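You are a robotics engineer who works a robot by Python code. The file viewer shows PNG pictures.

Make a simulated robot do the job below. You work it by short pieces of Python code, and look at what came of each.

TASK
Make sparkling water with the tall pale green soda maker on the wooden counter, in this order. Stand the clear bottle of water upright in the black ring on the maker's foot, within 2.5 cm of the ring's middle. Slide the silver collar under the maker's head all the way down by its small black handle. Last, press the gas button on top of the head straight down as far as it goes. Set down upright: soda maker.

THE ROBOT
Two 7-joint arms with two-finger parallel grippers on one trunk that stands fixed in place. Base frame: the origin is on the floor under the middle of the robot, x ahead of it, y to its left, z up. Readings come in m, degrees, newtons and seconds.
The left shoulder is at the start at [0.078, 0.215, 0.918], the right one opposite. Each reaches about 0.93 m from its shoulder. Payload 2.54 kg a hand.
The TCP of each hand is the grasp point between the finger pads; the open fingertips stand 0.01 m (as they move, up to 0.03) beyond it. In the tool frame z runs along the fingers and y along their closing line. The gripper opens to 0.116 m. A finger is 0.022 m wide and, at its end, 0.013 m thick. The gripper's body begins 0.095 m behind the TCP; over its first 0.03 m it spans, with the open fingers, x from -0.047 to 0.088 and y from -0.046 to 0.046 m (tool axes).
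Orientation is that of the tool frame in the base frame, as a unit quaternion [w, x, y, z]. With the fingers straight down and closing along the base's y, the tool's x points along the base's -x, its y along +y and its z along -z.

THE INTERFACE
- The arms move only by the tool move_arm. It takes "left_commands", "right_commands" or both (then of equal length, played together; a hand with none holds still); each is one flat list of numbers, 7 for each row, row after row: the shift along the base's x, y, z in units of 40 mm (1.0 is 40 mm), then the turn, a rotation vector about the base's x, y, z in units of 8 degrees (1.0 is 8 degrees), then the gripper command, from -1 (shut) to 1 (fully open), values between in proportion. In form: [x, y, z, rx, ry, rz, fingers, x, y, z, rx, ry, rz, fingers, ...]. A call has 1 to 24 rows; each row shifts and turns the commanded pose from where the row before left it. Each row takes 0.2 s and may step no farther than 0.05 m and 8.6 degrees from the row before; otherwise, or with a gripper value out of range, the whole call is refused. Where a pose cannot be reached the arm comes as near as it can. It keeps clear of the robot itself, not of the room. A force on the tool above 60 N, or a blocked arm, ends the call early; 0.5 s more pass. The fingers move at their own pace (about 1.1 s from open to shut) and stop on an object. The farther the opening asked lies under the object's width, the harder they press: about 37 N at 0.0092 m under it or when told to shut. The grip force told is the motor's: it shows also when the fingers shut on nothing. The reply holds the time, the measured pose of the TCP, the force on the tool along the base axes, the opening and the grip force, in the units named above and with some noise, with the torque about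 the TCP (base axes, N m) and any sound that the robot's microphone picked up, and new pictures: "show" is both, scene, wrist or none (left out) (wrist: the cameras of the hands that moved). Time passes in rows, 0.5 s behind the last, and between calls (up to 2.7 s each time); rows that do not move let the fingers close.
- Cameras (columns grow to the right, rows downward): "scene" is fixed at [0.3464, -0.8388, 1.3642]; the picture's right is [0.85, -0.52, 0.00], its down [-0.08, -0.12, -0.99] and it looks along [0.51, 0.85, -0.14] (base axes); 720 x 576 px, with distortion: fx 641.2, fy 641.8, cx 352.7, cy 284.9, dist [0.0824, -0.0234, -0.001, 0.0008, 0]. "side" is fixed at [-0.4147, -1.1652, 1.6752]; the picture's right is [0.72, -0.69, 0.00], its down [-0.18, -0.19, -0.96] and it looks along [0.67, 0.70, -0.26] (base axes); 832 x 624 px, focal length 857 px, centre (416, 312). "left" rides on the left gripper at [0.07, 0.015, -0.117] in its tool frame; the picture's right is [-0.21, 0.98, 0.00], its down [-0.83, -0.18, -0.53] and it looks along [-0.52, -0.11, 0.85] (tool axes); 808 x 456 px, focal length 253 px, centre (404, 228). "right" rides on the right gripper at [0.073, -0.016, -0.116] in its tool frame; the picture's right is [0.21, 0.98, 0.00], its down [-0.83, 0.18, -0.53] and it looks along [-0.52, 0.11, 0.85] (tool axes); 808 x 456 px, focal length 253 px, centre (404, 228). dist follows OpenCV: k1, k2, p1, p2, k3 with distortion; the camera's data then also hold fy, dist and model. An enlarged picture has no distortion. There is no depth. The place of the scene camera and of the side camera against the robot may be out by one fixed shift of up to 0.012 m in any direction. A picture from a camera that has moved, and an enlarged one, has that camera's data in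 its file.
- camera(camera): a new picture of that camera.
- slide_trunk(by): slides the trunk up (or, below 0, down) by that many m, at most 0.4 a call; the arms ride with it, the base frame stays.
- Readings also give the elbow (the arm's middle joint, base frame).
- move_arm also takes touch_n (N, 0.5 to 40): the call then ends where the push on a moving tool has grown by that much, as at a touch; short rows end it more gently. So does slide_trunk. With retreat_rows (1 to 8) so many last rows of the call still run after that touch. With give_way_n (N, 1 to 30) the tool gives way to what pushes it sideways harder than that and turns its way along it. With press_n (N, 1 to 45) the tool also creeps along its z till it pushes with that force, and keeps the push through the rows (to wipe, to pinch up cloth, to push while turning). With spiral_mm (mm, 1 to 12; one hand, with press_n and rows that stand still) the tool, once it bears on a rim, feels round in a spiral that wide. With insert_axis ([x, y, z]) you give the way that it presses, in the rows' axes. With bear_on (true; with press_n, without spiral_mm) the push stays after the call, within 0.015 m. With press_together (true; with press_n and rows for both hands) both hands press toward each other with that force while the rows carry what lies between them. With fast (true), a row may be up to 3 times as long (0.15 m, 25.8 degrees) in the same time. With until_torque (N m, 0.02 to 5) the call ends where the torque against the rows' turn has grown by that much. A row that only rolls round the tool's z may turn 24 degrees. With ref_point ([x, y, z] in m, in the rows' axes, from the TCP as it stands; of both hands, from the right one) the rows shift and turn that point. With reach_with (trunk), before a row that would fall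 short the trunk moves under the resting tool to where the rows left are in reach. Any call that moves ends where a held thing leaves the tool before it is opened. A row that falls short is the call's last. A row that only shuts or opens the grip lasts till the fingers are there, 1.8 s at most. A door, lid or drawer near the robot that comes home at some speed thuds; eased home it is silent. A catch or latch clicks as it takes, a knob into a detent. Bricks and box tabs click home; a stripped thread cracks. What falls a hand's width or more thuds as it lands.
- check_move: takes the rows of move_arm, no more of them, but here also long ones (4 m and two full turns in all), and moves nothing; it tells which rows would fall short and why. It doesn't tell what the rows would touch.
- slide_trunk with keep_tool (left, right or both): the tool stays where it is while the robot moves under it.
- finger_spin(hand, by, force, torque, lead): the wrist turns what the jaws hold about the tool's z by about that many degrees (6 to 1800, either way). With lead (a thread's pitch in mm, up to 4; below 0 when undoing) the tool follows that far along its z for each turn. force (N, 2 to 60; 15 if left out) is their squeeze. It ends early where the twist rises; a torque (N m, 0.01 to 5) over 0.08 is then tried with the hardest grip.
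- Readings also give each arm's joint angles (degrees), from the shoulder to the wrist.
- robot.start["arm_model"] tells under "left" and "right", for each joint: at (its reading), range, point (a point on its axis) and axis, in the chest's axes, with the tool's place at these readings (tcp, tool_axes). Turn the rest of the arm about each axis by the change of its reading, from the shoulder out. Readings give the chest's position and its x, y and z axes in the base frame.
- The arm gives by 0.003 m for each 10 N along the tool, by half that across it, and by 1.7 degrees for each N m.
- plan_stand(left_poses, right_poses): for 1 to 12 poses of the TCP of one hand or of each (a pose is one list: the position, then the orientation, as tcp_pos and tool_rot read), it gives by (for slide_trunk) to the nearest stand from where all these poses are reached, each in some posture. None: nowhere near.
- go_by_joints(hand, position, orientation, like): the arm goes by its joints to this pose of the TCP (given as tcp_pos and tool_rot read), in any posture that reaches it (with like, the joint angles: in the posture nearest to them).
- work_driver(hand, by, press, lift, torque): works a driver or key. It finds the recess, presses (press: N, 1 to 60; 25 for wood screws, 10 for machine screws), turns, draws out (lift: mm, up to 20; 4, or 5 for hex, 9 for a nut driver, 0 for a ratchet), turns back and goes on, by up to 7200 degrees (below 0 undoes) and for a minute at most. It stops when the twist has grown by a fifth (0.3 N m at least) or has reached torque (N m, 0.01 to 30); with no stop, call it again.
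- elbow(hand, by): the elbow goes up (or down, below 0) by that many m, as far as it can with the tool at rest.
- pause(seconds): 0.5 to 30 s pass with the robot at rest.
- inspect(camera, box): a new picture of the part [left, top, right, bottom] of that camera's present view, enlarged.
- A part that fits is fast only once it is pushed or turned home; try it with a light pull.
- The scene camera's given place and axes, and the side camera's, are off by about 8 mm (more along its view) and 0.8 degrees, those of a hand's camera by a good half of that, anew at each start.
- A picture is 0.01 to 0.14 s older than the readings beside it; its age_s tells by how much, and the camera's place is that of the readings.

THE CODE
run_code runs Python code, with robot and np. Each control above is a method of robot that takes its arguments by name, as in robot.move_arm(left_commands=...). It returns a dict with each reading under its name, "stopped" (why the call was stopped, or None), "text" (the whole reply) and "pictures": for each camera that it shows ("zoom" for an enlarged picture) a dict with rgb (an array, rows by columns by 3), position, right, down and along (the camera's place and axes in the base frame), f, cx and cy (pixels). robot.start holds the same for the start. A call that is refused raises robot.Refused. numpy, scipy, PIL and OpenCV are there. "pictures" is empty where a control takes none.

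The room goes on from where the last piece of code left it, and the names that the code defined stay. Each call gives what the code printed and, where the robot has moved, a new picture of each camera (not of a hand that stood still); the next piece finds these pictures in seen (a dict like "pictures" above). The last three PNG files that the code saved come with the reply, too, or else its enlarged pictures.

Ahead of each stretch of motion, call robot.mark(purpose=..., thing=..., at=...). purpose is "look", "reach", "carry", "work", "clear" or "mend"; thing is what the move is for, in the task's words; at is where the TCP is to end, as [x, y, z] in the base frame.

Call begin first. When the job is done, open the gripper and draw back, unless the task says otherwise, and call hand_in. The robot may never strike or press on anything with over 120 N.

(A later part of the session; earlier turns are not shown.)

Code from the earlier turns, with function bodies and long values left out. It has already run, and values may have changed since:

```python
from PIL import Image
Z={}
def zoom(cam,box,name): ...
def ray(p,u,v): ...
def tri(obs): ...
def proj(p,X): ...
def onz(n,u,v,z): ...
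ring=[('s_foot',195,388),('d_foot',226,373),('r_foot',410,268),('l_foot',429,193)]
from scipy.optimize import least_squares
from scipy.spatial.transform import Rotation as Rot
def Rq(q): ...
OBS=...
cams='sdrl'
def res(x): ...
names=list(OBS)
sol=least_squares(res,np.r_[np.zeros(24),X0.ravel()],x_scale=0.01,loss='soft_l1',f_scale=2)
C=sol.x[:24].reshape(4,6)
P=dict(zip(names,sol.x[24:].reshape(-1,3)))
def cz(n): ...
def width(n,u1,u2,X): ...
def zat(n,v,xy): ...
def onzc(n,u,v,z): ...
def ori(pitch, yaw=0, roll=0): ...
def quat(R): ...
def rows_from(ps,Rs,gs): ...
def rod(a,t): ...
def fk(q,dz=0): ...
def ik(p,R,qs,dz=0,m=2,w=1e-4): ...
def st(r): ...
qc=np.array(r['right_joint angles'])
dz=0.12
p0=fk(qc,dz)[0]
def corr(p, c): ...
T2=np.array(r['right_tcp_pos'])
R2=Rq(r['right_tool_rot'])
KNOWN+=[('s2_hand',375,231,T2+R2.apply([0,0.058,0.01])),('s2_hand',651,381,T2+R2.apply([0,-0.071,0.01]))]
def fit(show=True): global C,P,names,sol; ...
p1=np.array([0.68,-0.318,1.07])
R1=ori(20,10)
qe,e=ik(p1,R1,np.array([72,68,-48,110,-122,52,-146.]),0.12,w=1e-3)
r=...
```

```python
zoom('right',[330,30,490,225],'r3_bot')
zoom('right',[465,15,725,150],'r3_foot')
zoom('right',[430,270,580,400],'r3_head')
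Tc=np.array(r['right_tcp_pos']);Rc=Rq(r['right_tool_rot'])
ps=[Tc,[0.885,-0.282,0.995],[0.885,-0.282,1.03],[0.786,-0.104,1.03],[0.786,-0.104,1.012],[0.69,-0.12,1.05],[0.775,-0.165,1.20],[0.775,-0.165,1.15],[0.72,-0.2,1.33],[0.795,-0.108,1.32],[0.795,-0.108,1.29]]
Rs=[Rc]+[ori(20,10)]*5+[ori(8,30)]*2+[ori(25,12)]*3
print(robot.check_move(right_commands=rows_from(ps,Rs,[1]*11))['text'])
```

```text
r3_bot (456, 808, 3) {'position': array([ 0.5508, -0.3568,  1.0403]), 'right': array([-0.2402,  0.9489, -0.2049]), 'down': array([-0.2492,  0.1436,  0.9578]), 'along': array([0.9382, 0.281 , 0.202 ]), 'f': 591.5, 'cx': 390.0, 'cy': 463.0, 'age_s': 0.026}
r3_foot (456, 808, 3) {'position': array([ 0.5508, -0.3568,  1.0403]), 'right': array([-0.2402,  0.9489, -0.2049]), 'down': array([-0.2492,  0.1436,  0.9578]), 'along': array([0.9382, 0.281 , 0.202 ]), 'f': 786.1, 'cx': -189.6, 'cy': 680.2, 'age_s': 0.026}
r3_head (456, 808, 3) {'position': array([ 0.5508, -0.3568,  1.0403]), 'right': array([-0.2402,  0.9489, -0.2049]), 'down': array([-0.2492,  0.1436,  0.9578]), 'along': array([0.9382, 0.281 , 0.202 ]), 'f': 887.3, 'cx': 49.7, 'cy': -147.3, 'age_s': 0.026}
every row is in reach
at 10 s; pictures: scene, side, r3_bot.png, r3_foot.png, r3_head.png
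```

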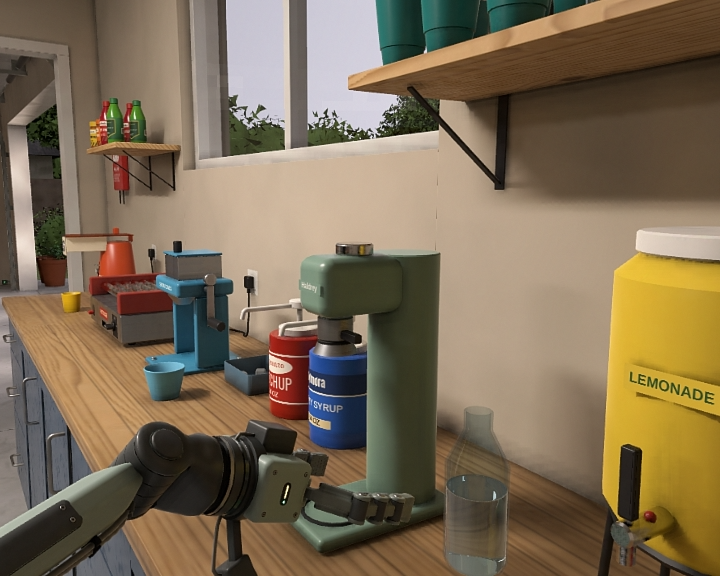

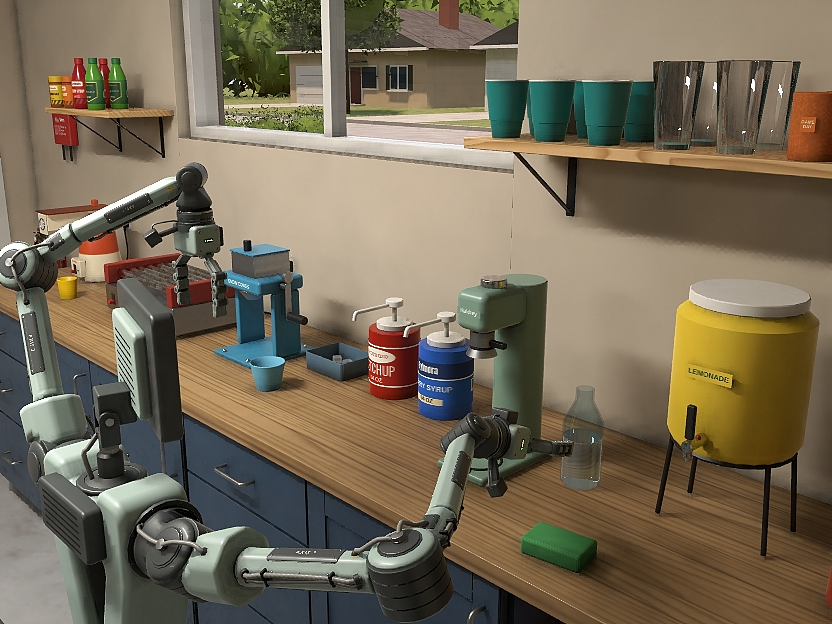

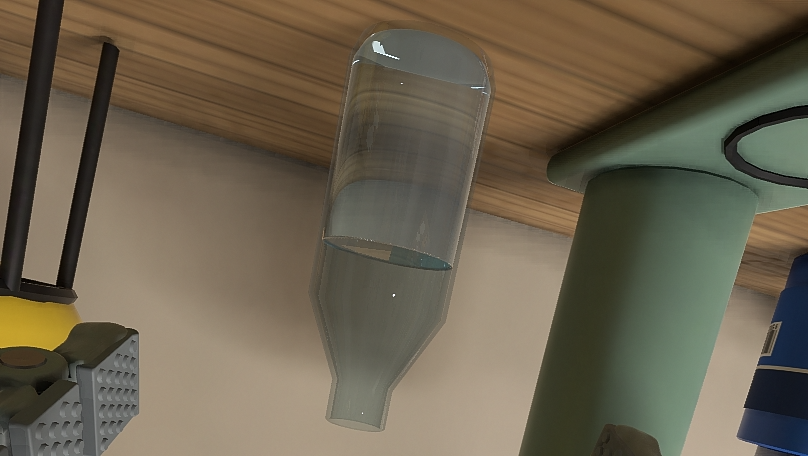

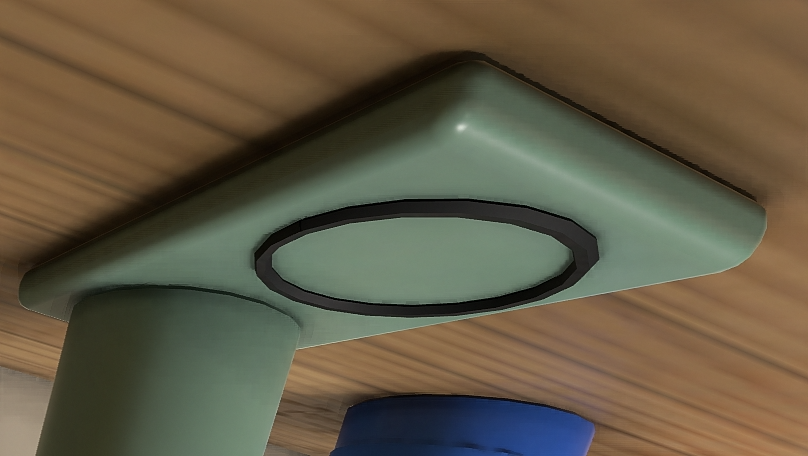

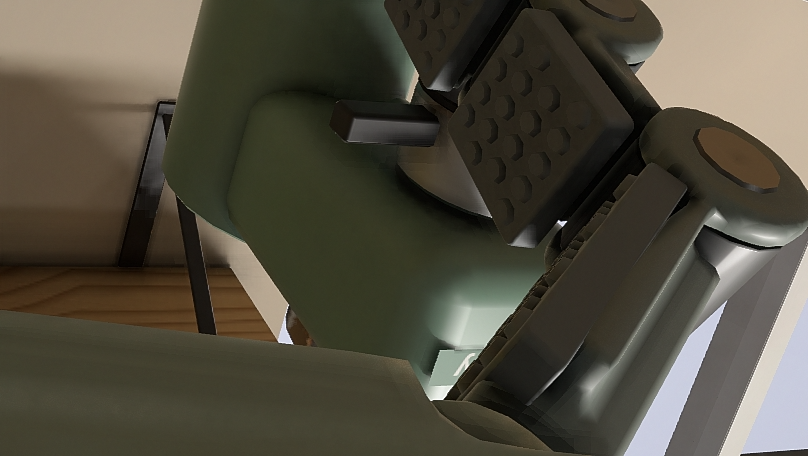

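```python
import cv2
from scipy import ndimage as ndi
def ringpts(n,c,a,b,thr=55):
    im=Z[n]['rgb'].astype(float);g=im[...,1]
    m=g<thr
    lab,k=ndi.label(m)
    yy,xx=np.mgrid[:m.shape[0],:m.shape[1]]
    near=(((xx-c[0])/a)**2+((yy-c[1])/b)**2<1.6)
    m&=near;lab,k=ndi.label(m);m=lab==(1+np.argmax(ndi.sum(m,lab,range(1,k+1))))
    pts=[]
    ang=np.arctan2((yy[m]-c[1])/b,(xx[m]-c[0])/a)
    for t in np.linspace(-np.pi,np.pi,25)[:-1]:
        s=abs(np.angle(np.exp(1j*(ang-t))))<0.05
        if s.sum()>5: pts.append((xx[m][s].mean(),yy[m][s].mean()))
    return np.array(pts)
RP={'s_foot':ringpts('s_foot',(195,388),97,48),'d_foot':ringpts('d_foot',(226,373),102,46),'l_foot':ringpts('l_foot',(429,193),98,58,70),
'r2_foot':ringpts('r2_foot',(428,256),163,60),'r3_foot':ringpts('r3_foot',(426,258),173,60)}
rp=ringpts('r_foot',(410,268),128,80,60);RP['r_foot']=rp[rp[:,1]<325]
OBS.pop('ring')
OBS['btop']+=[('r3_bot',355,424)];OBS['water']+=[('r3_bot',387,253)];OBS['FR']+=[('r3_foot',477,58)];OBS['hend']+=[('r3_head',340,121)]
def res(x):
    C=x[:24].reshape(4,6);P=dict(zip(names,x[28:].reshape(-1,3)));RC=x[24:27];rr=x[27]
    CZ={}
    def cc(n):
        if n not in CZ: CZ[n]=corr(Z[n],C[cams.index(n[0])])
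        return CZ[n]
    r=[]
    for i,c in enumerate(cams):
        sp,sr=(0.008,np.radians(0.5)) if c in 'sd' else (0.003,np.radians(0.3))
        r+=list(C[i,:3]/sp)+list(C[i,3:]/sr)
    def e(n,u,v,X,sig):
        p=cc(n);dist=(X-p['position'])@p['along']
        return list((proj(p,X)-[u,v])/p['f']*dist/sig)
    for k in names:
        for n,u,v in OBS[k]: r+=e(n,u,v,P[k],0.002 if k in('FR','FL') else 0.001)
    for n,u,v,X in KNOWN: r+=e(n,u,v,X,0.0015)
    r+=list((P['btop']-P['water'])[:2]/0.001)+list((RC-P['cbot'])[:2]/0.001)
    r+=[(P['FR'][2]-P['FL'][2])/0.001,(P['sp1'][2]-P['sp2'][2])/0.001,(P['sp1'][2]-P['sp3'][2])/0.001,(P['bolt'][2]-P['bolt2'][2])/0.001]
    for n,pts in RP.items():
        p=cc(n);d=p['along']+np.outer((pts[:,0]-p['cx'])/p['f'],p['right'])+np.outer((pts[:,1]-p['cy'])/p['f'],p['down'])
        X=p['position']+d*((RC[2]-p['position'][2])/d[:,2])[:,None]
        r+=list((np.linalg.norm((X-RC)[:,:2],axis=1)-rr)/0.003)
    return np.array(r)
def fit():
    global names,sol,C,P,RC,rr
    names=list(OBS)
    X0=np.array([tri(OBS[n])[0] for n in names])
    sol=least_squares(res,np.r_[np.zeros(24),0.783,-0.103,0.92,0.046,X0.ravel()],x_scale=0.01,loss='soft_l1',f_scale=2)
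    C=sol.x[:24].reshape(4,6);P=dict(zip(names,sol.x[28:].reshape(-1,3)));RC=sol.x[24:27];rr=sol.x[27]
    print(sol.cost,len(sol.fun));print(np.c_[C[:,:3],np.degrees(C[:,3:])])
    cov=np.linalg.inv(sol.jac.T@sol.jac);sd=np.sqrt(np.diag(cov))
    print('ring',RC,rr,sd[24:28]);i=24
    for n,d in zip(names,sd[28:].reshape(-1,3)):
        k=2*len(OBS[n])
        if not n.startswith(('sp','bo','cup')): print(n,P[n],d,np.round(sol.fun[i:i+k],1))
        i+=k
    print(np.round(sol.fun[i:i+18],1),np.abs(sol.fun[i+18:]).max())
fit()
```

```text
28.260890541261816 293
[[ 0.0065  0.0025 -0.0066  0.2319  0.5522 -0.1629]
 [ 0.0048  0.0009 -0.006  -0.2033 -0.0584 -0.1427]
 [ 0.0005  0.0085 -0.0067  0.3543  0.2655  0.3122]
 [-0.0007  0.0062  0.002  -0.2876 -0.0885  0.0533]]
ring [ 0.7821 -0.1037  0.9212] 0.045662359472858696 [0.0013 0.0019 0.0012 0.0003]
FR [ 0.7255 -0.1648  0.9019] [0.0017 0.0021 0.0015] [ 0.   0.7 -0.8 -0.   0.4 -0.1 -0.2  0.1  0.1  0.1 -0.9  0.1]
FL [ 0.7253 -0.0424  0.9019] [0.0019 0.0022 0.0015] [ 0.2 -0.1  0.1 -0.   0.2  0.4 -0.3 -0.7]
btop [ 0.8836 -0.2807  1.0981] [0.002  0.0017 0.0014] [-0.1  0.5  0.5 -0.2  1.3 -0.1 -1.1  0.4]
water [ 0.8836 -0.281   0.999 ] [0.002  0.0017 0.0015] [-0.3 -0.8  0.4  0.5  1.  -0.2 -0.6  0. ]
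button [ 0.8136 -0.1027  1.2945] [0.0035 0.0041 0.0017] [-0.  0.  0. -0.]
hend [ 0.7832 -0.1617  1.1755] [0.0017 0.0019 0.0012] [-0.5  0.   0.1 -0.2 -0.3 -0.3]
cbot [ 0.7822 -0.1037  1.147 ] [0.0014 0.002  0.0013] [-0.2  0.1  0.1 -0.1]
ctop [ 0.8885 -0.116   1.281 ] [0.0044 0.0045 0.0019] [ 0.5 -0.8 -0.4  0.8]
label_tr [ 0.743  -0.1324  1.2465] [0.0031 0.0038 0.0017] [-0.1  0.2  0.1 -0.2]
label_bl [ 0.7425 -0.0737  1.2325] [0.003  0.0039 0.0017] [-0.2  0.5  0.2 -0.5]
[ 0.2  0.   0.8  0.2 -0.3  0.3  0.4 -0.4  0.5 -0.3 -0.1  0.3 -0.1  0.
  0.   0.1 -0.2  0.2] 0.6776063773965604
at 10 s; pictures: none, as the robot has not moved
```

```python
CMD={'p':np.array([0.68,-0.318,1.07]),'R':ori(20,10),'g':1.0}
def gap2g(w): return float(np.clip(w/0.116*2-1,-1,1))
def ease(n):
    t=np.linspace(0,1,n+1);return 0.35*t+0.65*(3*t**2-2*t**3)
def path_rows(way,Rend=None,n=8,g=None,s=None,rs=None):
    # smooth Bezier path from the commanded pose through control points
    pts=[CMD['p']]+[np.array(w,float) for w in way]
    from math import comb
    k=len(pts)-1;tt=np.linspace(0,1,400)
    B=sum(np.outer(comb(k,i)*tt**i*(1-tt)**(k-i),pts[i]) for i in range(k+1))
    L=np.r_[0,np.cumsum(np.linalg.norm(np.diff(B,axis=0),axis=1))];L/=max(L[-1],1e-9)
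    s=ease(n) if s is None else s
    ps=[np.array([np.interp(x,L,B[:,j]) for j in range(3)]) for x in s]
    Rend=CMD['R'] if Rend is None else Rend
    dv=(Rend*CMD['R'].inv()).as_rotvec()
    Rs=[Rot.from_rotvec(dv*x)*CMD['R'] for x in (s if rs is None else rs)]
    gs=[CMD['g']]*(len(s)) if g is None else (list(g) if np.ndim(g) else [g]*len(s))
    return ps,Rs,gs
def run(ps,Rs,gs,**kw):
    r=robot.move_arm(right_commands=rows_from(ps,Rs,[float(x) for x in gs]),**kw)
    if r['stopped'] is None: CMD.update(p=ps[-1],R=Rs[-1],g=gs[-1])
    else: CMD.update(p=np.array(r['right_tcp_pos']),R=Rq(r['right_tool_rot']),g=gs[-1])
    st(r);return r
G=np.array([0.8836,-0.281,0.995])
ps,Rs,gs=path_rows([G],n=8)
ps+=[G];Rs+=[Rs[-1]];gs+=[1.0]
ps+=[G];Rs+=[Rs[-1]];gs+=[gap2g(0.068)]
robot.mark(purpose='reach',thing='clear bottle of water',at=[float(x) for x in G])
r=run(ps,Rs,gs);print(r['text'][-300:])
```

```text
stopped: None | t 13.4
   right_tcp_pos [0.8817, -0.281, 0.9959]
   right_tool_rot [0.572, -0.072, 0.815, 0.051]
   right_ft_force [-1.2, 1.4, -0.1]
   right_wrist_torque [0.01, 0.03, -0.04]
   right_finger_gap 0.0776
   right_gripper_force 32.3
   right_joint angles [111.8, 39.0, -123.8, 67.2, -114.2, 14.0, -129.5]
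   right_elbow [0.3452, -0.4234, 1.1327]
   chest position [0.0482, -0.0013, 1.0356]
.8, 67.2, -114.2, 14.0, -129.5]
right_elbow: [0.3452, -0.4234, 1.1327]
right joints allow a turn about the tool's z of: [360.0, -90.0]
trunk travel left (down, up): [-0.275, 0.014]
chest position: [0.0482, -0.0013, 1.0356]
chest axes: [[1.0, 0.0, 0.0001], [0.0, 1.0, -0.0002], [-0.0001, 0.0002, 1.0]]
at 13 s; pictures: scene, right, side
```

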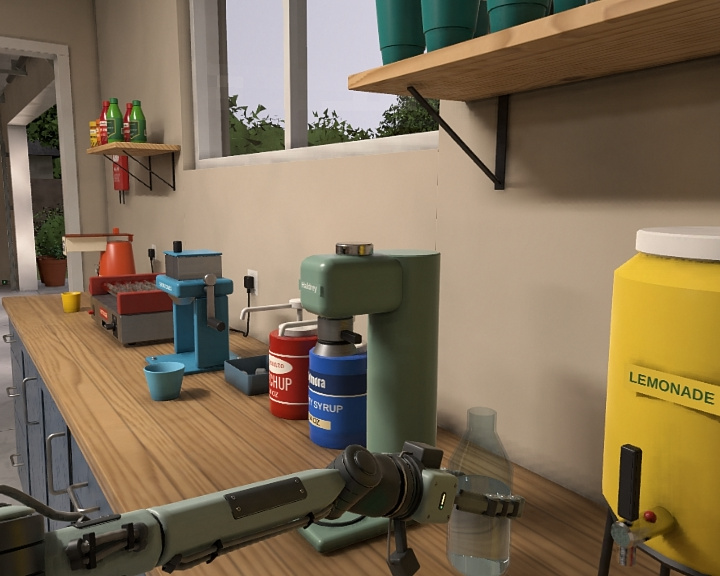

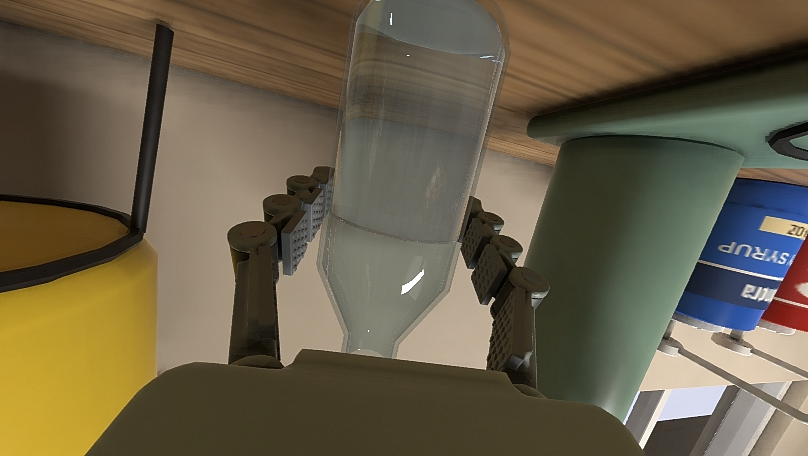

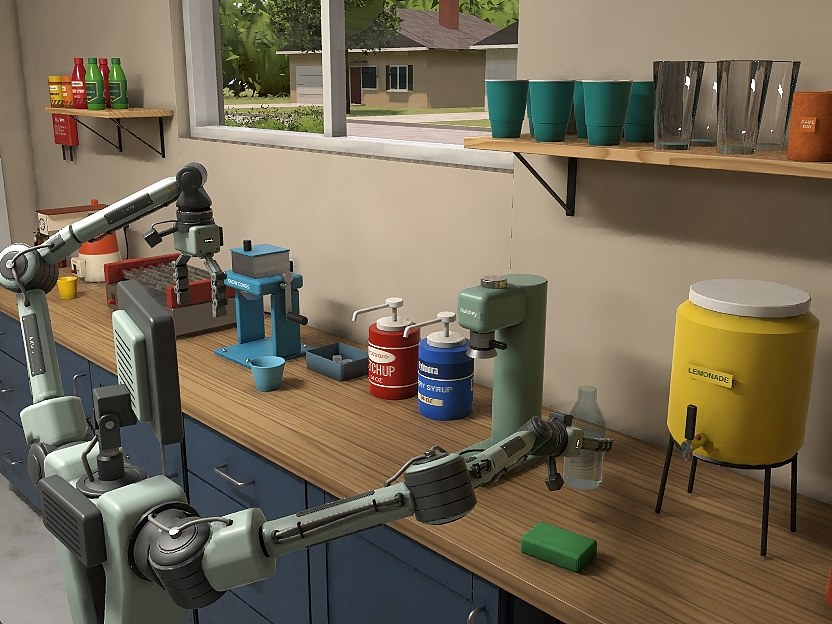

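```python
rG=r
zoom('scene',[265,380,525,576],'s4');zoom('side',[425,370,625,520],'d4')
Z['r4']=seen['right']
```

```text
s4 (579, 720, 3) {'position': array([ 0.3464, -0.8388,  1.3642]), 'right': array([ 0.8547, -0.5191,  0.    ]), 'down': array([-0.0751, -0.1237, -0.9895]), 'along': array([ 0.5137,  0.8457, -0.1447]), 'f': 1786.3, 'cx': 243.6, 'cy': -228.7, 'age_s': 0.044}
d4 (624, 832, 3) {'position': array([-0.4147, -1.1652,  1.6752]), 'right': array([ 0.7232, -0.6907,  0.    ]), 'down': array([-0.1821, -0.1906, -0.9646]), 'along': array([ 0.6662,  0.6976, -0.2636]), 'f': 3566.0, 'cx': -37.4, 'cy': -241.3, 'age_s': 0.047}
at 13 s; pictures: s4.png, d4.png
```

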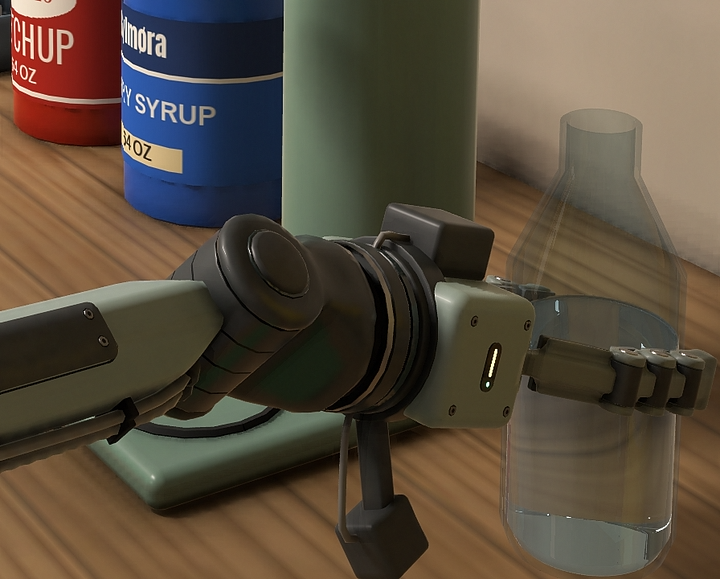

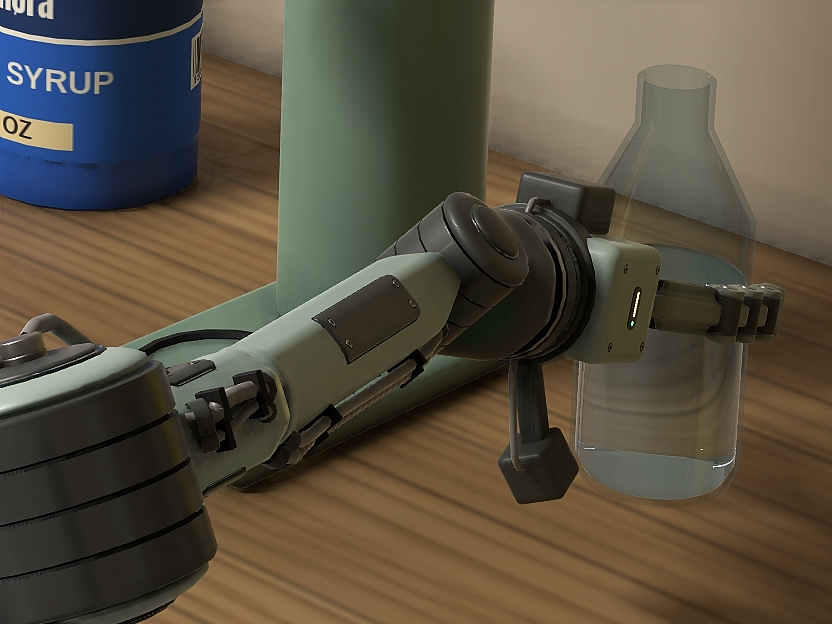

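```python
TG=np.array(rG['right_tcp_pos']);RG=Rq(rG['right_tool_rot'])
OBS['btop2']=[('s4',601,121),('d4',676,77)]
OBS['water2']=[('r4',394,234)]+[('s4',595,335)]
_res=res
def res(x):
    r=_res(x);P=dict(zip(names,x[28:].reshape(-1,3)))
    ex=[((P['water2']-TG)@RG.apply([0,1,0]))/0.0007]+list((P['btop2']-P['water2'])[:2]/0.001)+[(P['btop2'][2]-P['btop'][2])/0.0005,(P['water2'][2]-P['water'][2])/0.001,((P['btop2']-P['btop'])@[0.985,0.17,0])/0.002]
    return np.r_[r,ex]
fit();print(sol.fun[-6:])
off=P['water2']-TG;print('bottle - tcp',off)
goal=np.array([RC[0]-off[0],RC[1]-off[1],G[2]+0.034])
ps,Rs,gs=path_rows([G+[0,0,0.06],[0.765,-0.285,1.03],[0.772,-0.19,1.029],goal],n=14)
col=np.array([0.888,-0.104])
for p,R in zip(ps,Rs):
    f=p+R.apply([0,0.053,0.024]);k=p+R.apply([0,0.065,0.0])
    print(p,'bottle',round(np.linalg.norm(p[:2]+off[:2]-col)-0.092,3),'finger',round(min(np.linalg.norm(f[:2]-col),np.linalg.norm(k[:2]-col))-0.052,3))
```

```text
42.542042789159815 307
[[ 0.0066  0.0057 -0.0012  0.4094  0.4222 -0.218 ]
 [ 0.0054  0.0055  0.0003 -0.052  -0.1274 -0.1598]
 [ 0.0026  0.008  -0.0054  0.2017  0.3236  0.3264]
 [ 0.0004  0.0064  0.0029 -0.3389 -0.0234  0.0991]]
ring [ 0.7819 -0.1013  0.9218] 0.04562343460125635 [0.0013 0.0014 0.0012 0.0003]
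FR [ 0.7255 -0.1624  0.9025] [0.0017 0.0017 0.0014] [ 0.1  0.8 -0.7 -0.1  0.3  0.  -0.2  0.1  0.3  0.  -0.7  0.3]
FL [ 0.7252 -0.0401  0.9026] [0.0019 0.0019 0.0015] [ 0.2 -0.   0.1 -0.   0.2  0.4 -0.2 -0.7]
btop [ 0.8822 -0.2783  1.0983] [0.0019 0.0012 0.0013] [ 0.1  0.4  0.4 -0.2  1.3 -0.3 -1.   0.6]
water [ 0.8821 -0.2786  0.9999] [0.002  0.0012 0.0015] [-0.2 -0.7  0.4  0.3  0.9 -0.1 -0.6  0.4]
button [ 0.8125 -0.1009  1.2938] [0.0035 0.0039 0.0017] [ 0.1 -0.1 -0.1  0.1]
hend [ 0.7824 -0.1598  1.1751] [0.0017 0.0016 0.0012] [-0.4 -0.   0.2 -0.1 -0.1 -0.2]
cbot [ 0.7819 -0.1013  1.1466] [0.0014 0.0017 0.0013] [-0.   0.1  0.1 -0.1]
ctop [ 0.8868 -0.1144  1.2805] [0.0043 0.0044 0.0019] [ 0.5 -1.  -0.5  1. ]
label_tr [ 0.7424 -0.1304  1.2457] [0.003  0.0036 0.0016] [-0.   0.1  0.  -0.1]
label_bl [ 0.7418 -0.0719  1.2319] [0.0029 0.0037 0.0016] [-0.1  0.4  0.1 -0.4]
btop2 [ 0.8836 -0.2816  1.0983] [0.0021 0.0012 0.0014] [-0.5  0.3 -0.1 -0.2]
water2 [ 0.8835 -0.2812  1.0005] [0.0022 0.0008 0.0017] [-0.5 -5.9 -1.4 -1.5]
[ 0.1  0.   0.8  0.1  0.1  0.2  0.8 -0.2  1.2  0.1  0.1  0.3  0.  -0.
 -0.1  0.  -0.2  0.1] 0.859689105924169
[-0.7399  0.1939 -0.4136  0.0359  0.6361  0.4256]
bottle - tcp [ 0.0018 -0.0002  0.0046]
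[ 0.8836 -0.281   0.995 ] bottle 0.085 finger 0.062
[ 0.8825 -0.281   1.0039] bottle 0.085 finger 0.062
[ 0.8763 -0.2808  1.0157] bottle 0.085 finger 0.063
[ 0.8626 -0.279   1.0258] bottle 0.085 finger 0.065
[ 0.844  -0.2741  1.0316] bottle 0.083 finger 0.066
[ 0.824  -0.2645  1.0339] bottle 0.08 finger 0.064
[ 0.8056 -0.2494  1.0338] bottle 0.074 finger 0.061
[ 0.7915 -0.2294  1.0326] bottle 0.065 finger 0.056
[ 0.7827 -0.2065  1.0312] bottle 0.054 finger 0.051
[ 0.7783 -0.1831  1.0302] bottle 0.042 finger 0.047
[ 0.7769 -0.1608  1.0295] bottle 0.031 finger 0.046
[ 0.7772 -0.1406  1.0292] bottle 0.023 finger 0.048
[ 0.7782 -0.1235  1.029 ] bottle 0.018 finger 0.051
[ 0.7793 -0.1101  1.029 ] bottle 0.015 finger 0.056
[ 0.7802 -0.1011  1.029 ] bottle 0.014 finger 0.06
at 13 s; pictures: none, as the robot has not moved
```

```python
ps,Rs,gs=path_rows([G+[0,0,0.065],[0.765,-0.285,1.028],[0.772,-0.19,1.028],[0.780,-0.1012,1.028]],n=17)
robot.mark(purpose='carry',thing='clear bottle of water',at=[0.780,-0.101,1.013])
r=run(ps,Rs,gs)
zoom('scene',[245,315,445,555],'s5');zoom('side',[410,335,570,495],'d5')
Z['r5']=robot.camera(camera='right')['pictures']['right']
```

```text
stopped: None | t 17.2
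   right_tcp_pos [0.7811, -0.1011, 1.0269]
   right_tool_rot [0.572, -0.071, 0.816, 0.05]
   right_ft_force [0.3, -0.2, -5.0]
   right_wrist_torque [0.01, 0.0, -0.01]
   right_finger_gap 0.0776
   right_gripper_force 32.3
   right_joint angles [111.7, 36.1, -108.4, 95.0, -141.5, 45.9, -100.6]
   right_elbow [0.3541, -0.4036, 1.143]
   chest position [0.0488, -0.0007, 1.0372]
s5 (579, 720, 3) {'position': array([ 0.3464, -0.8388,  1.3642]), 'right': array([ 0.8547, -0.5191,  0.    ]), 'down': array([-0.0751, -0.1237, -0.9895]), 'along': array([ 0.5137,  0.8457, -0.1447]), 'f': 1568.3, 'cx': 378.8, 'cy': -73.5, 'age_s': 0.025}
d5 (624, 832, 3) {'position': array([-0.4147, -1.1652,  1.6752]), 'right': array([ 0.7232, -0.6907,  0.    ]), 'down': array([-0.1821, -0.1906, -0.9646]), 'along': array([ 0.6662,  0.6976, -0.2636]), 'f': 3343.1, 'cx': 127.4, 'cy': -89.7, 'age_s': 0.028}
at 17 s; pictures: scene, right, side, s5.png, d5.png
```

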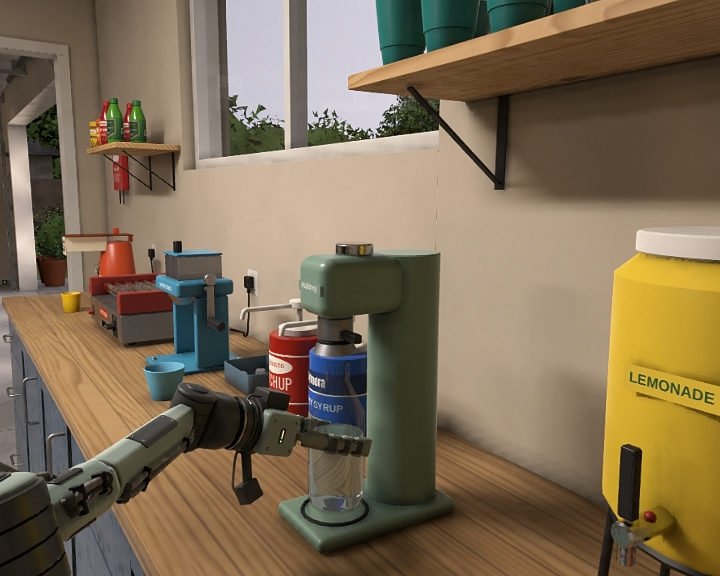

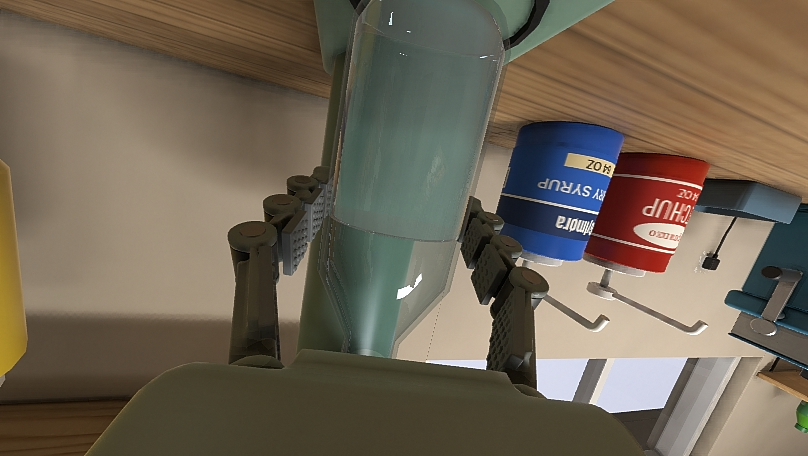

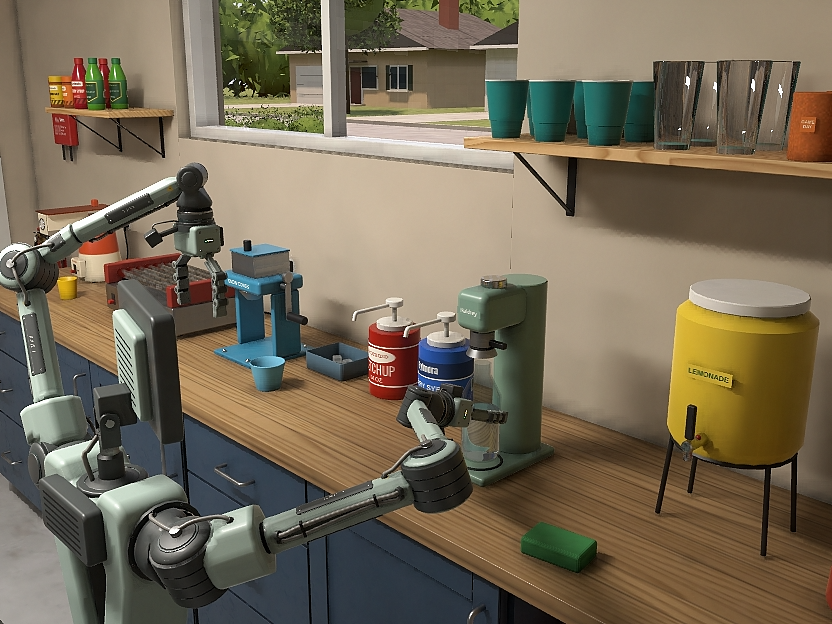

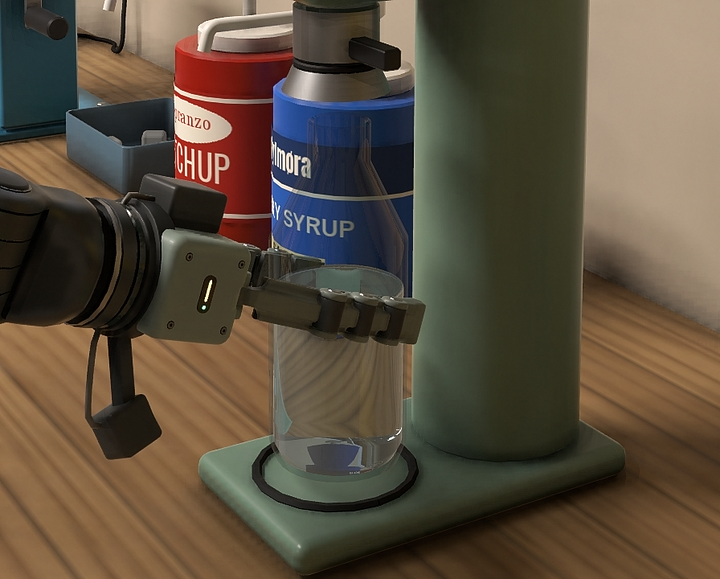

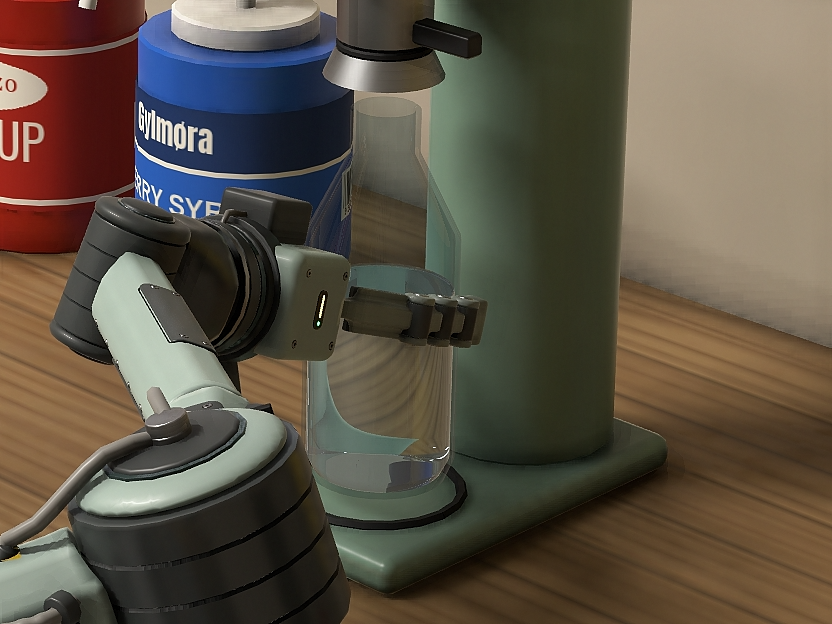

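```python
p0=CMD['p'].copy()
ps=[p0,p0+[-0.0015,0.001,-0.004],p0+[-0.0015,0.001,-0.008],p0+[-0.0015,0.001,-0.011],p0+[-0.0015,0.001,-0.0135],p0+[-0.0015,0.001,-0.016],p0+[-0.0015,0.001,-0.018],p0+[-0.0015,0.001,-0.020]]
robot.mark(purpose='carry',thing='clear bottle of water',at=[0.7785,-0.100,1.014])
r=run(ps,[CMD['R']]*len(ps),[CMD['g']]*len(ps),touch_n=5)
print(r['text'][:300])
zoom('scene',[270,440,410,555],'s6');zoom('side',[430,410,540,495],'d6')
```

```text
stopped: stopped in row 6 (right hand): the force on the tool changed by as much as was asked; the commanded pose now lies on the row's line, as far along as the tool got | t 18.9
   right_tcp_pos [0.7772, -0.0998, 1.0159]
   right_tool_rot [0.572, -0.071, 0.816, 0.05]
   right_ft_force [-0.4, 0.2, -3.5]
   right_wrist_torque [0.02, -0.02, 0.06]
   right_finger_gap 0.0776
   right_gripper_force 31.7
   right_joint angles [110.4, 36.4, -108.3, 95.9, -143.6, 46.3, -99.2]
   right_elbow [0.3539, -0.4083, 1.1337]
   chest position [0.0485, -0.0006, 1.0371]
clock: 18.9
left_tcp_pos: [0.356, 0.2152, 1.2646]
left_tool_rot: [0.002, -0.001, 1.0, -0.002]
left_ft_force: [-0.8, 0.3, 0.5]
left_wrist_torque: [0.01, -0.02, -0.01]
left_finger_gap: 0.1158
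left_gripper_force: 0.0
left_joint angles: [-4.4, 146.7, 47.5, 84.4, -28.1, 115.2, -141.6]
left_elbow: [0.1145
s6 (579, 720, 3) {'position': array([ 0.3464, -0.8388,  1.3642]), 'right': array([ 0.8547, -0.5191,  0.    ]), 'down': array([-0.0751, -0.1237, -0.9895]), 'along': array([ 0.5137,  0.8457, -0.1447]), 'f': 3301.8, 'cx': 425.2, 'cy': -794.2, 'age_s': 0.041}
d6 (624, 832, 3) {'position': array([-0.4147, -1.1652,  1.6752]), 'right': array([ 0.7232, -0.6907,  0.    ]), 'down': array([-0.1821, -0.1906, -0.9646]), 'along': array([ 0.6662,  0.6976, -0.2636]), 'f': 6293.0, 'cx': -90.5, 'cy': -719.4, 'age_s': 0.044}
at 19 s; pictures: scene, right, side, s6.png, d6.png
```

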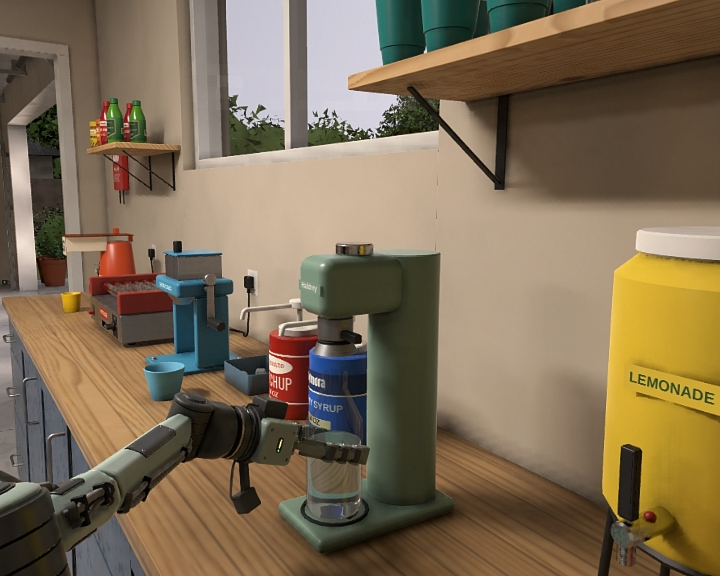

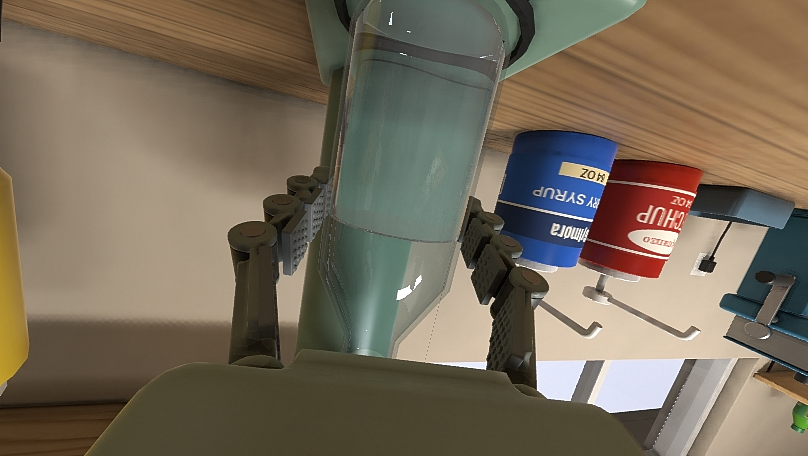

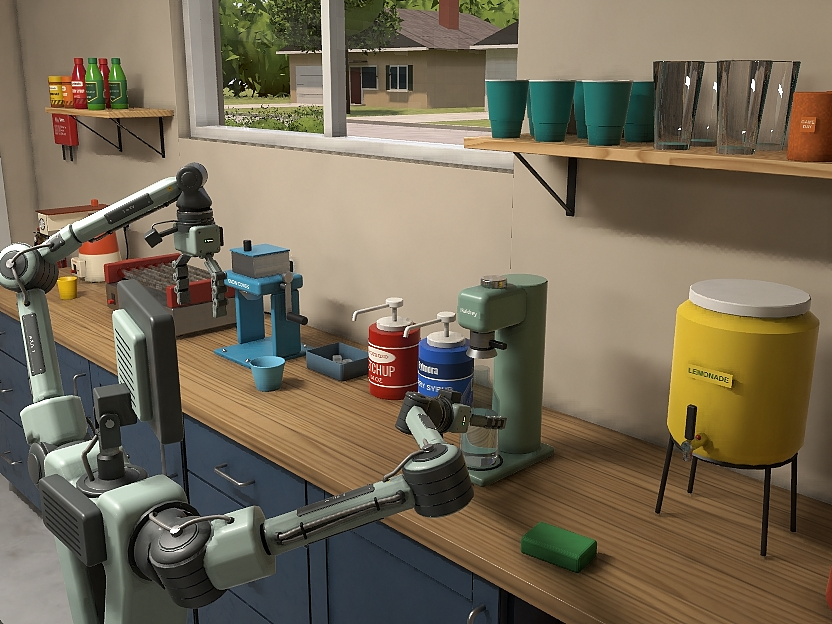

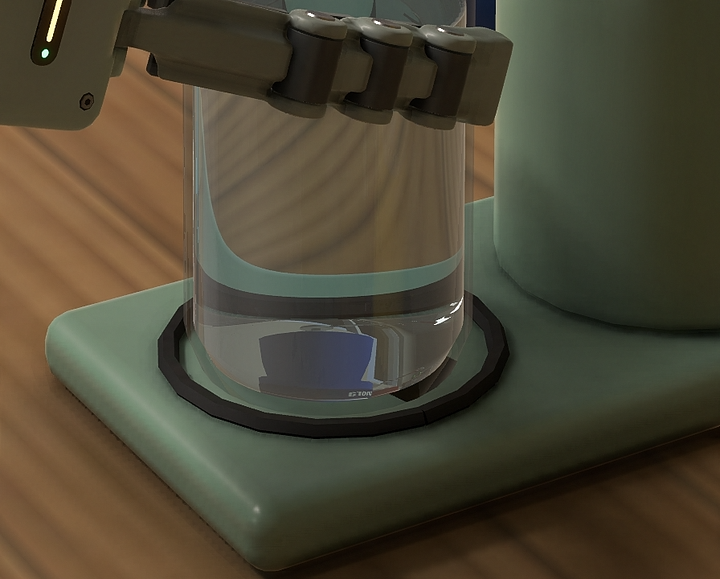

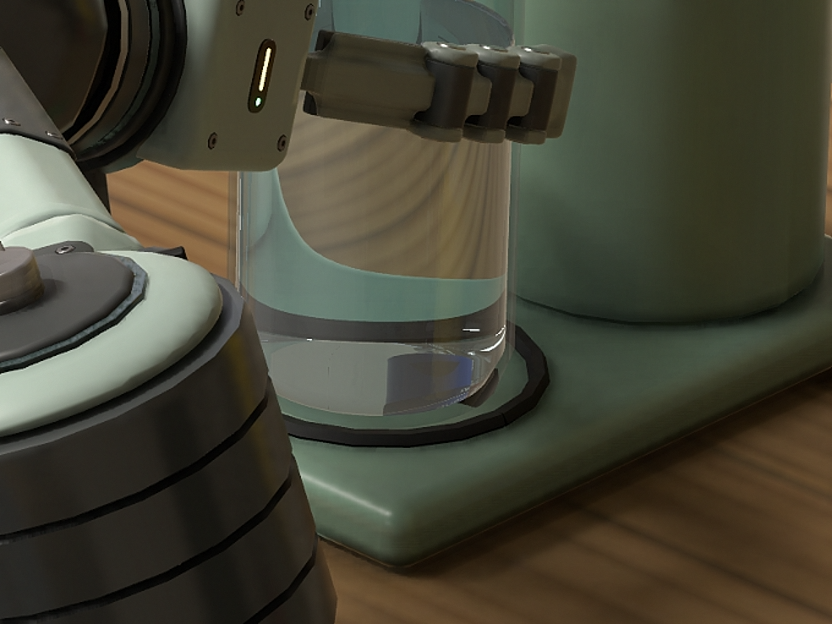

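```python
from scipy.spatial import ConvexHull
sph=np.random.RandomState(0).randn(300,3);sph/=np.linalg.norm(sph,axis=1)[:,None]
def rbox(lo_,hi_,r):
    lo_=np.array(lo_)+r;hi_=np.array(hi_)-r
    return np.array([np.where(s>0,hi_,lo_)+r*s for s in sph])
def cyl(c,rad,z0,z1):
    t=np.linspace(0,2*np.pi,40);return np.array([[c[0]+rad*np.cos(a),c[1]+rad*np.sin(a),z] for a in t for z in(z0,z1)])
def overlay(n,shapes,name=None):
    p=cz(n);im=np.ascontiguousarray(p['rgb'].copy())
    for S,colr in shapes:
        uv=np.array([proj(p,X) for X in S]);h=ConvexHull(uv)
        cv2.polylines(im,[np.round(uv[h.vertices]*8).astype(np.int32)],True,colr,1,cv2.LINE_AA,3)
    Image.fromarray(im).save((name or 'ov_'+n)+'.png')
cy=RC[1];cx=RC[0]
shapes=[(rbox([0.743,cy-0.042,1.196],[0.885,cy+0.042,1.282],0.018),(255,0,0)),
(rbox([cx-0.006,cy-0.0585,1.169],[cx+0.006,cy-0.023,1.181],0.002),(0,255,255)),
(cyl([0.8125,cy],0.0255,1.28,1.2945),(255,255,0)),(cyl([0.885,cy],0.052,0.92,1.282),(255,0,255))]
for n in['s_head','d_head','r3_head']:overlay(n,shapes)
```

```text
at 19 s; pictures: ov_s_head.png, ov_d_head.png, ov_r3_head.png
```

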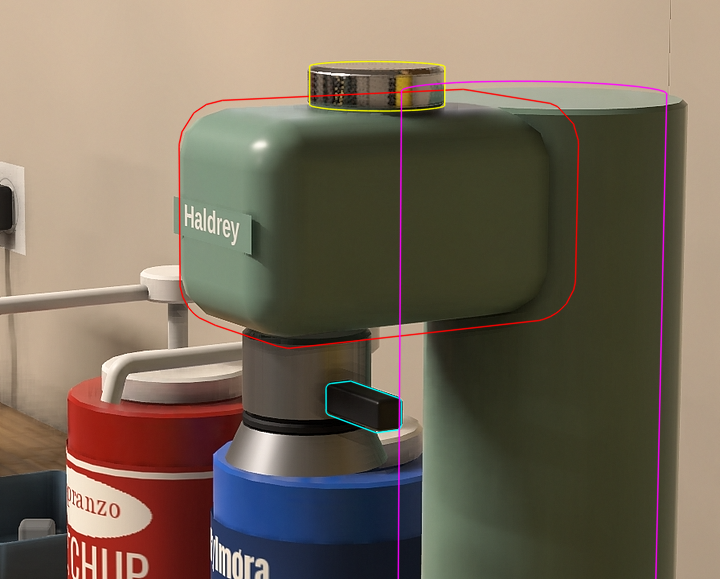

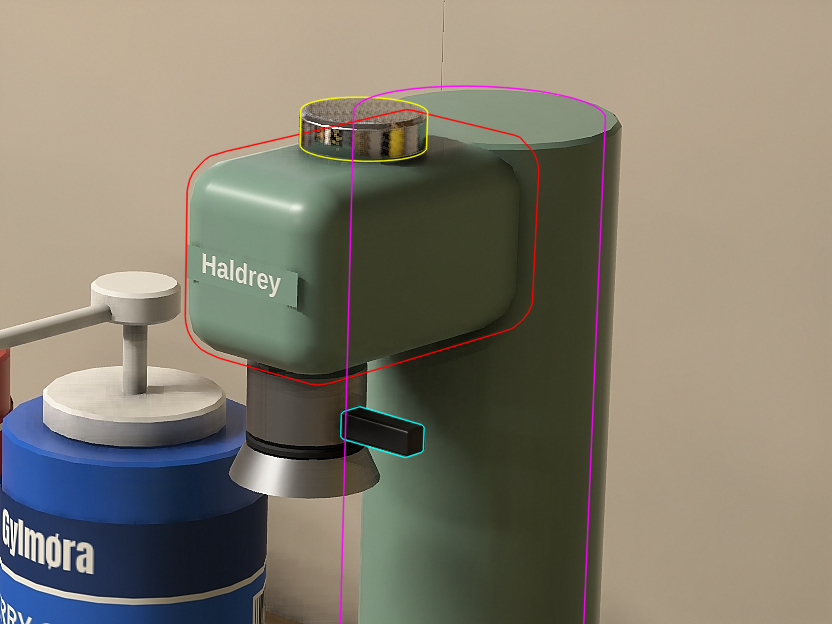

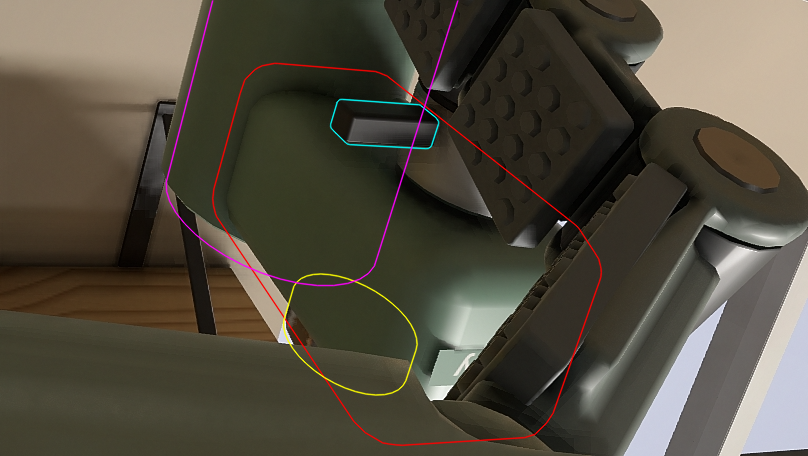

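```python
def handpts(p,R,w):
    ext=0.01+0.02*min(1,(0.116-w)/0.05)
    L=[]
    for sg in(-1,1):
        for x in(-0.011,0.011):
            for y in(0,0.013): L.append([x,sg*(w/2+y),ext])
        for z in(-0.028,-0.052,-0.076):
            for x in(-0.016,0.016):
                for y in(0,0.024): L.append([x,sg*(w/2+y),ext+z])
    for x in(-0.047,0.10):
        for y in(-0.046,0.046): L.append([x,y,-0.095])
    return p+R.apply(np.array(L))
def dbox(X,a,b): return np.linalg.norm(np.maximum(np.maximum(np.array(a)-X,X-np.array(b)),0),axis=1).min()
def clear(p,R,w):
    X=handpts(p,R,w);rad=np.linalg.norm(X[:,:2]-RC[:2],axis=1)
    prof=np.interp(X[:,2],[0.9,1.05,1.095,1.14,1.146,1.2,1.21],[0.04,0.04,0.018,0.018,0.031,0.025,-1])
    return np.round([(rad-prof).min(),dbox(X,[0.742,cy-0.041,1.199],[0.89,cy+0.041,1.28]),dbox(X,[0.776,cy-0.0585,1.169],[0.788,cy-0.023,1.181]),dbox(X,[0.787,cy-0.0255,1.28],[0.838,cy+0.0255,1.2945])],3)
RH=ori(8,30);zH=RH.apply([0,0,1])
TIP=np.array([0.7965,-0.1562,1.198]);PH=TIP-0.03*zH;PRE=PH-0.025*zH
print(PH,PRE,clear(PH,RH,0),clear(PRE,RH,0))
CMD['p']=np.array([0.7785,-0.1002,1.0159]);CMD['R']=ori(20,10)
n=16;s=ease(n);rs=np.clip((s-0.2)/0.7,0,1);rs=3*rs**2-2*rs**3
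ps,Rs,gs=path_rows([[0.65,-0.12,1.035],[0.66,-0.225,1.20],PRE],RH,n=n,rs=rs)
gs=[1.0]*7+[0.6,0.2,-0.2,-0.6]+[-1.0]*6
for i,(p,R) in enumerate(zip(ps,Rs)):
    w=(gs[i]+1)*0.058;wl=(gs[max(0,i-2)]+1)*0.058
    print(i,p,gs[i],clear(p,R,w),clear(p,R,wl))
print(robot.check_move(right_commands=rows_from(ps,Rs,gs))['text'])
```

```text
[ 0.7708 -0.1711  1.2022] [ 0.7493 -0.1834  1.2057] [0.018 0.002 0.006 0.07 ] [0.033 0.014 0.013 0.076]
0 [ 0.7785 -0.1002  1.0159] 1.0 [0.016 0.111 0.098 0.203] [0.016 0.111 0.098 0.203]
1 [ 0.7701 -0.1017  1.0174] 1.0 [0.016 0.112 0.103 0.205] [0.016 0.112 0.103 0.205]
2 [ 0.7581 -0.1043  1.0205] 1.0 [0.018 0.114 0.109 0.208] [0.018 0.114 0.109 0.208]
3 [ 0.7437 -0.1086  1.0259] 1.0 [0.023 0.117 0.117 0.211] [0.023 0.117 0.117 0.211]
4 [ 0.7281 -0.1149  1.0344] 1.0 [0.028 0.121 0.124 0.214] [0.028 0.121 0.124 0.214]
5 [ 0.7131 -0.1232  1.0465] 1.0 [0.038 0.126 0.122 0.216] [0.038 0.126 0.122 0.216]
6 [ 0.7    -0.1335  1.0622] 1.0 [0.052 0.133 0.116 0.218] [0.052 0.133 0.116 0.218]
7 [ 0.6901 -0.1449  1.0807] 0.6 [0.056 0.12  0.102 0.212] [0.07  0.123 0.107 0.216]
8 [ 0.684  -0.1568  1.1012] 0.2 [0.063 0.102 0.086 0.195] [0.086 0.11  0.099 0.202]
9 [ 0.6821 -0.1684  1.1227] -0.2 [0.068 0.082 0.073 0.175] [0.08  0.09  0.083 0.182]
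10 [ 0.6844 -0.1788  1.1441] -0.6 [0.059 0.062 0.063 0.155] [0.06  0.067 0.066 0.158]
11 [ 0.6912 -0.187   1.1642] -1.0 [0.063 0.045 0.056 0.137] [0.06  0.045 0.057 0.137]
12 [ 0.7021 -0.1919  1.1815] -1.0 [0.061 0.032 0.05  0.119] [0.058 0.03  0.05  0.119]
13 [ 0.7158 -0.193   1.1942] -1.0 [0.055 0.024 0.041 0.102] [0.055 0.024 0.041 0.102]
14 [ 0.7298 -0.1906  1.2015] -1.0 [0.046 0.021 0.028 0.089] [0.046 0.021 0.028 0.089]
15 [ 0.7414 -0.1868  1.2047] -1.0 [0.038 0.018 0.019 0.08 ] [0.038 0.018 0.019 0.08 ]
16 [ 0.7493 -0.1834  1.2057] -1.0 [0.033 0.014 0.013 0.076] [0.033 0.014 0.013 0.076]
every row is in reach
at 19 s; pictures: scene, side
```

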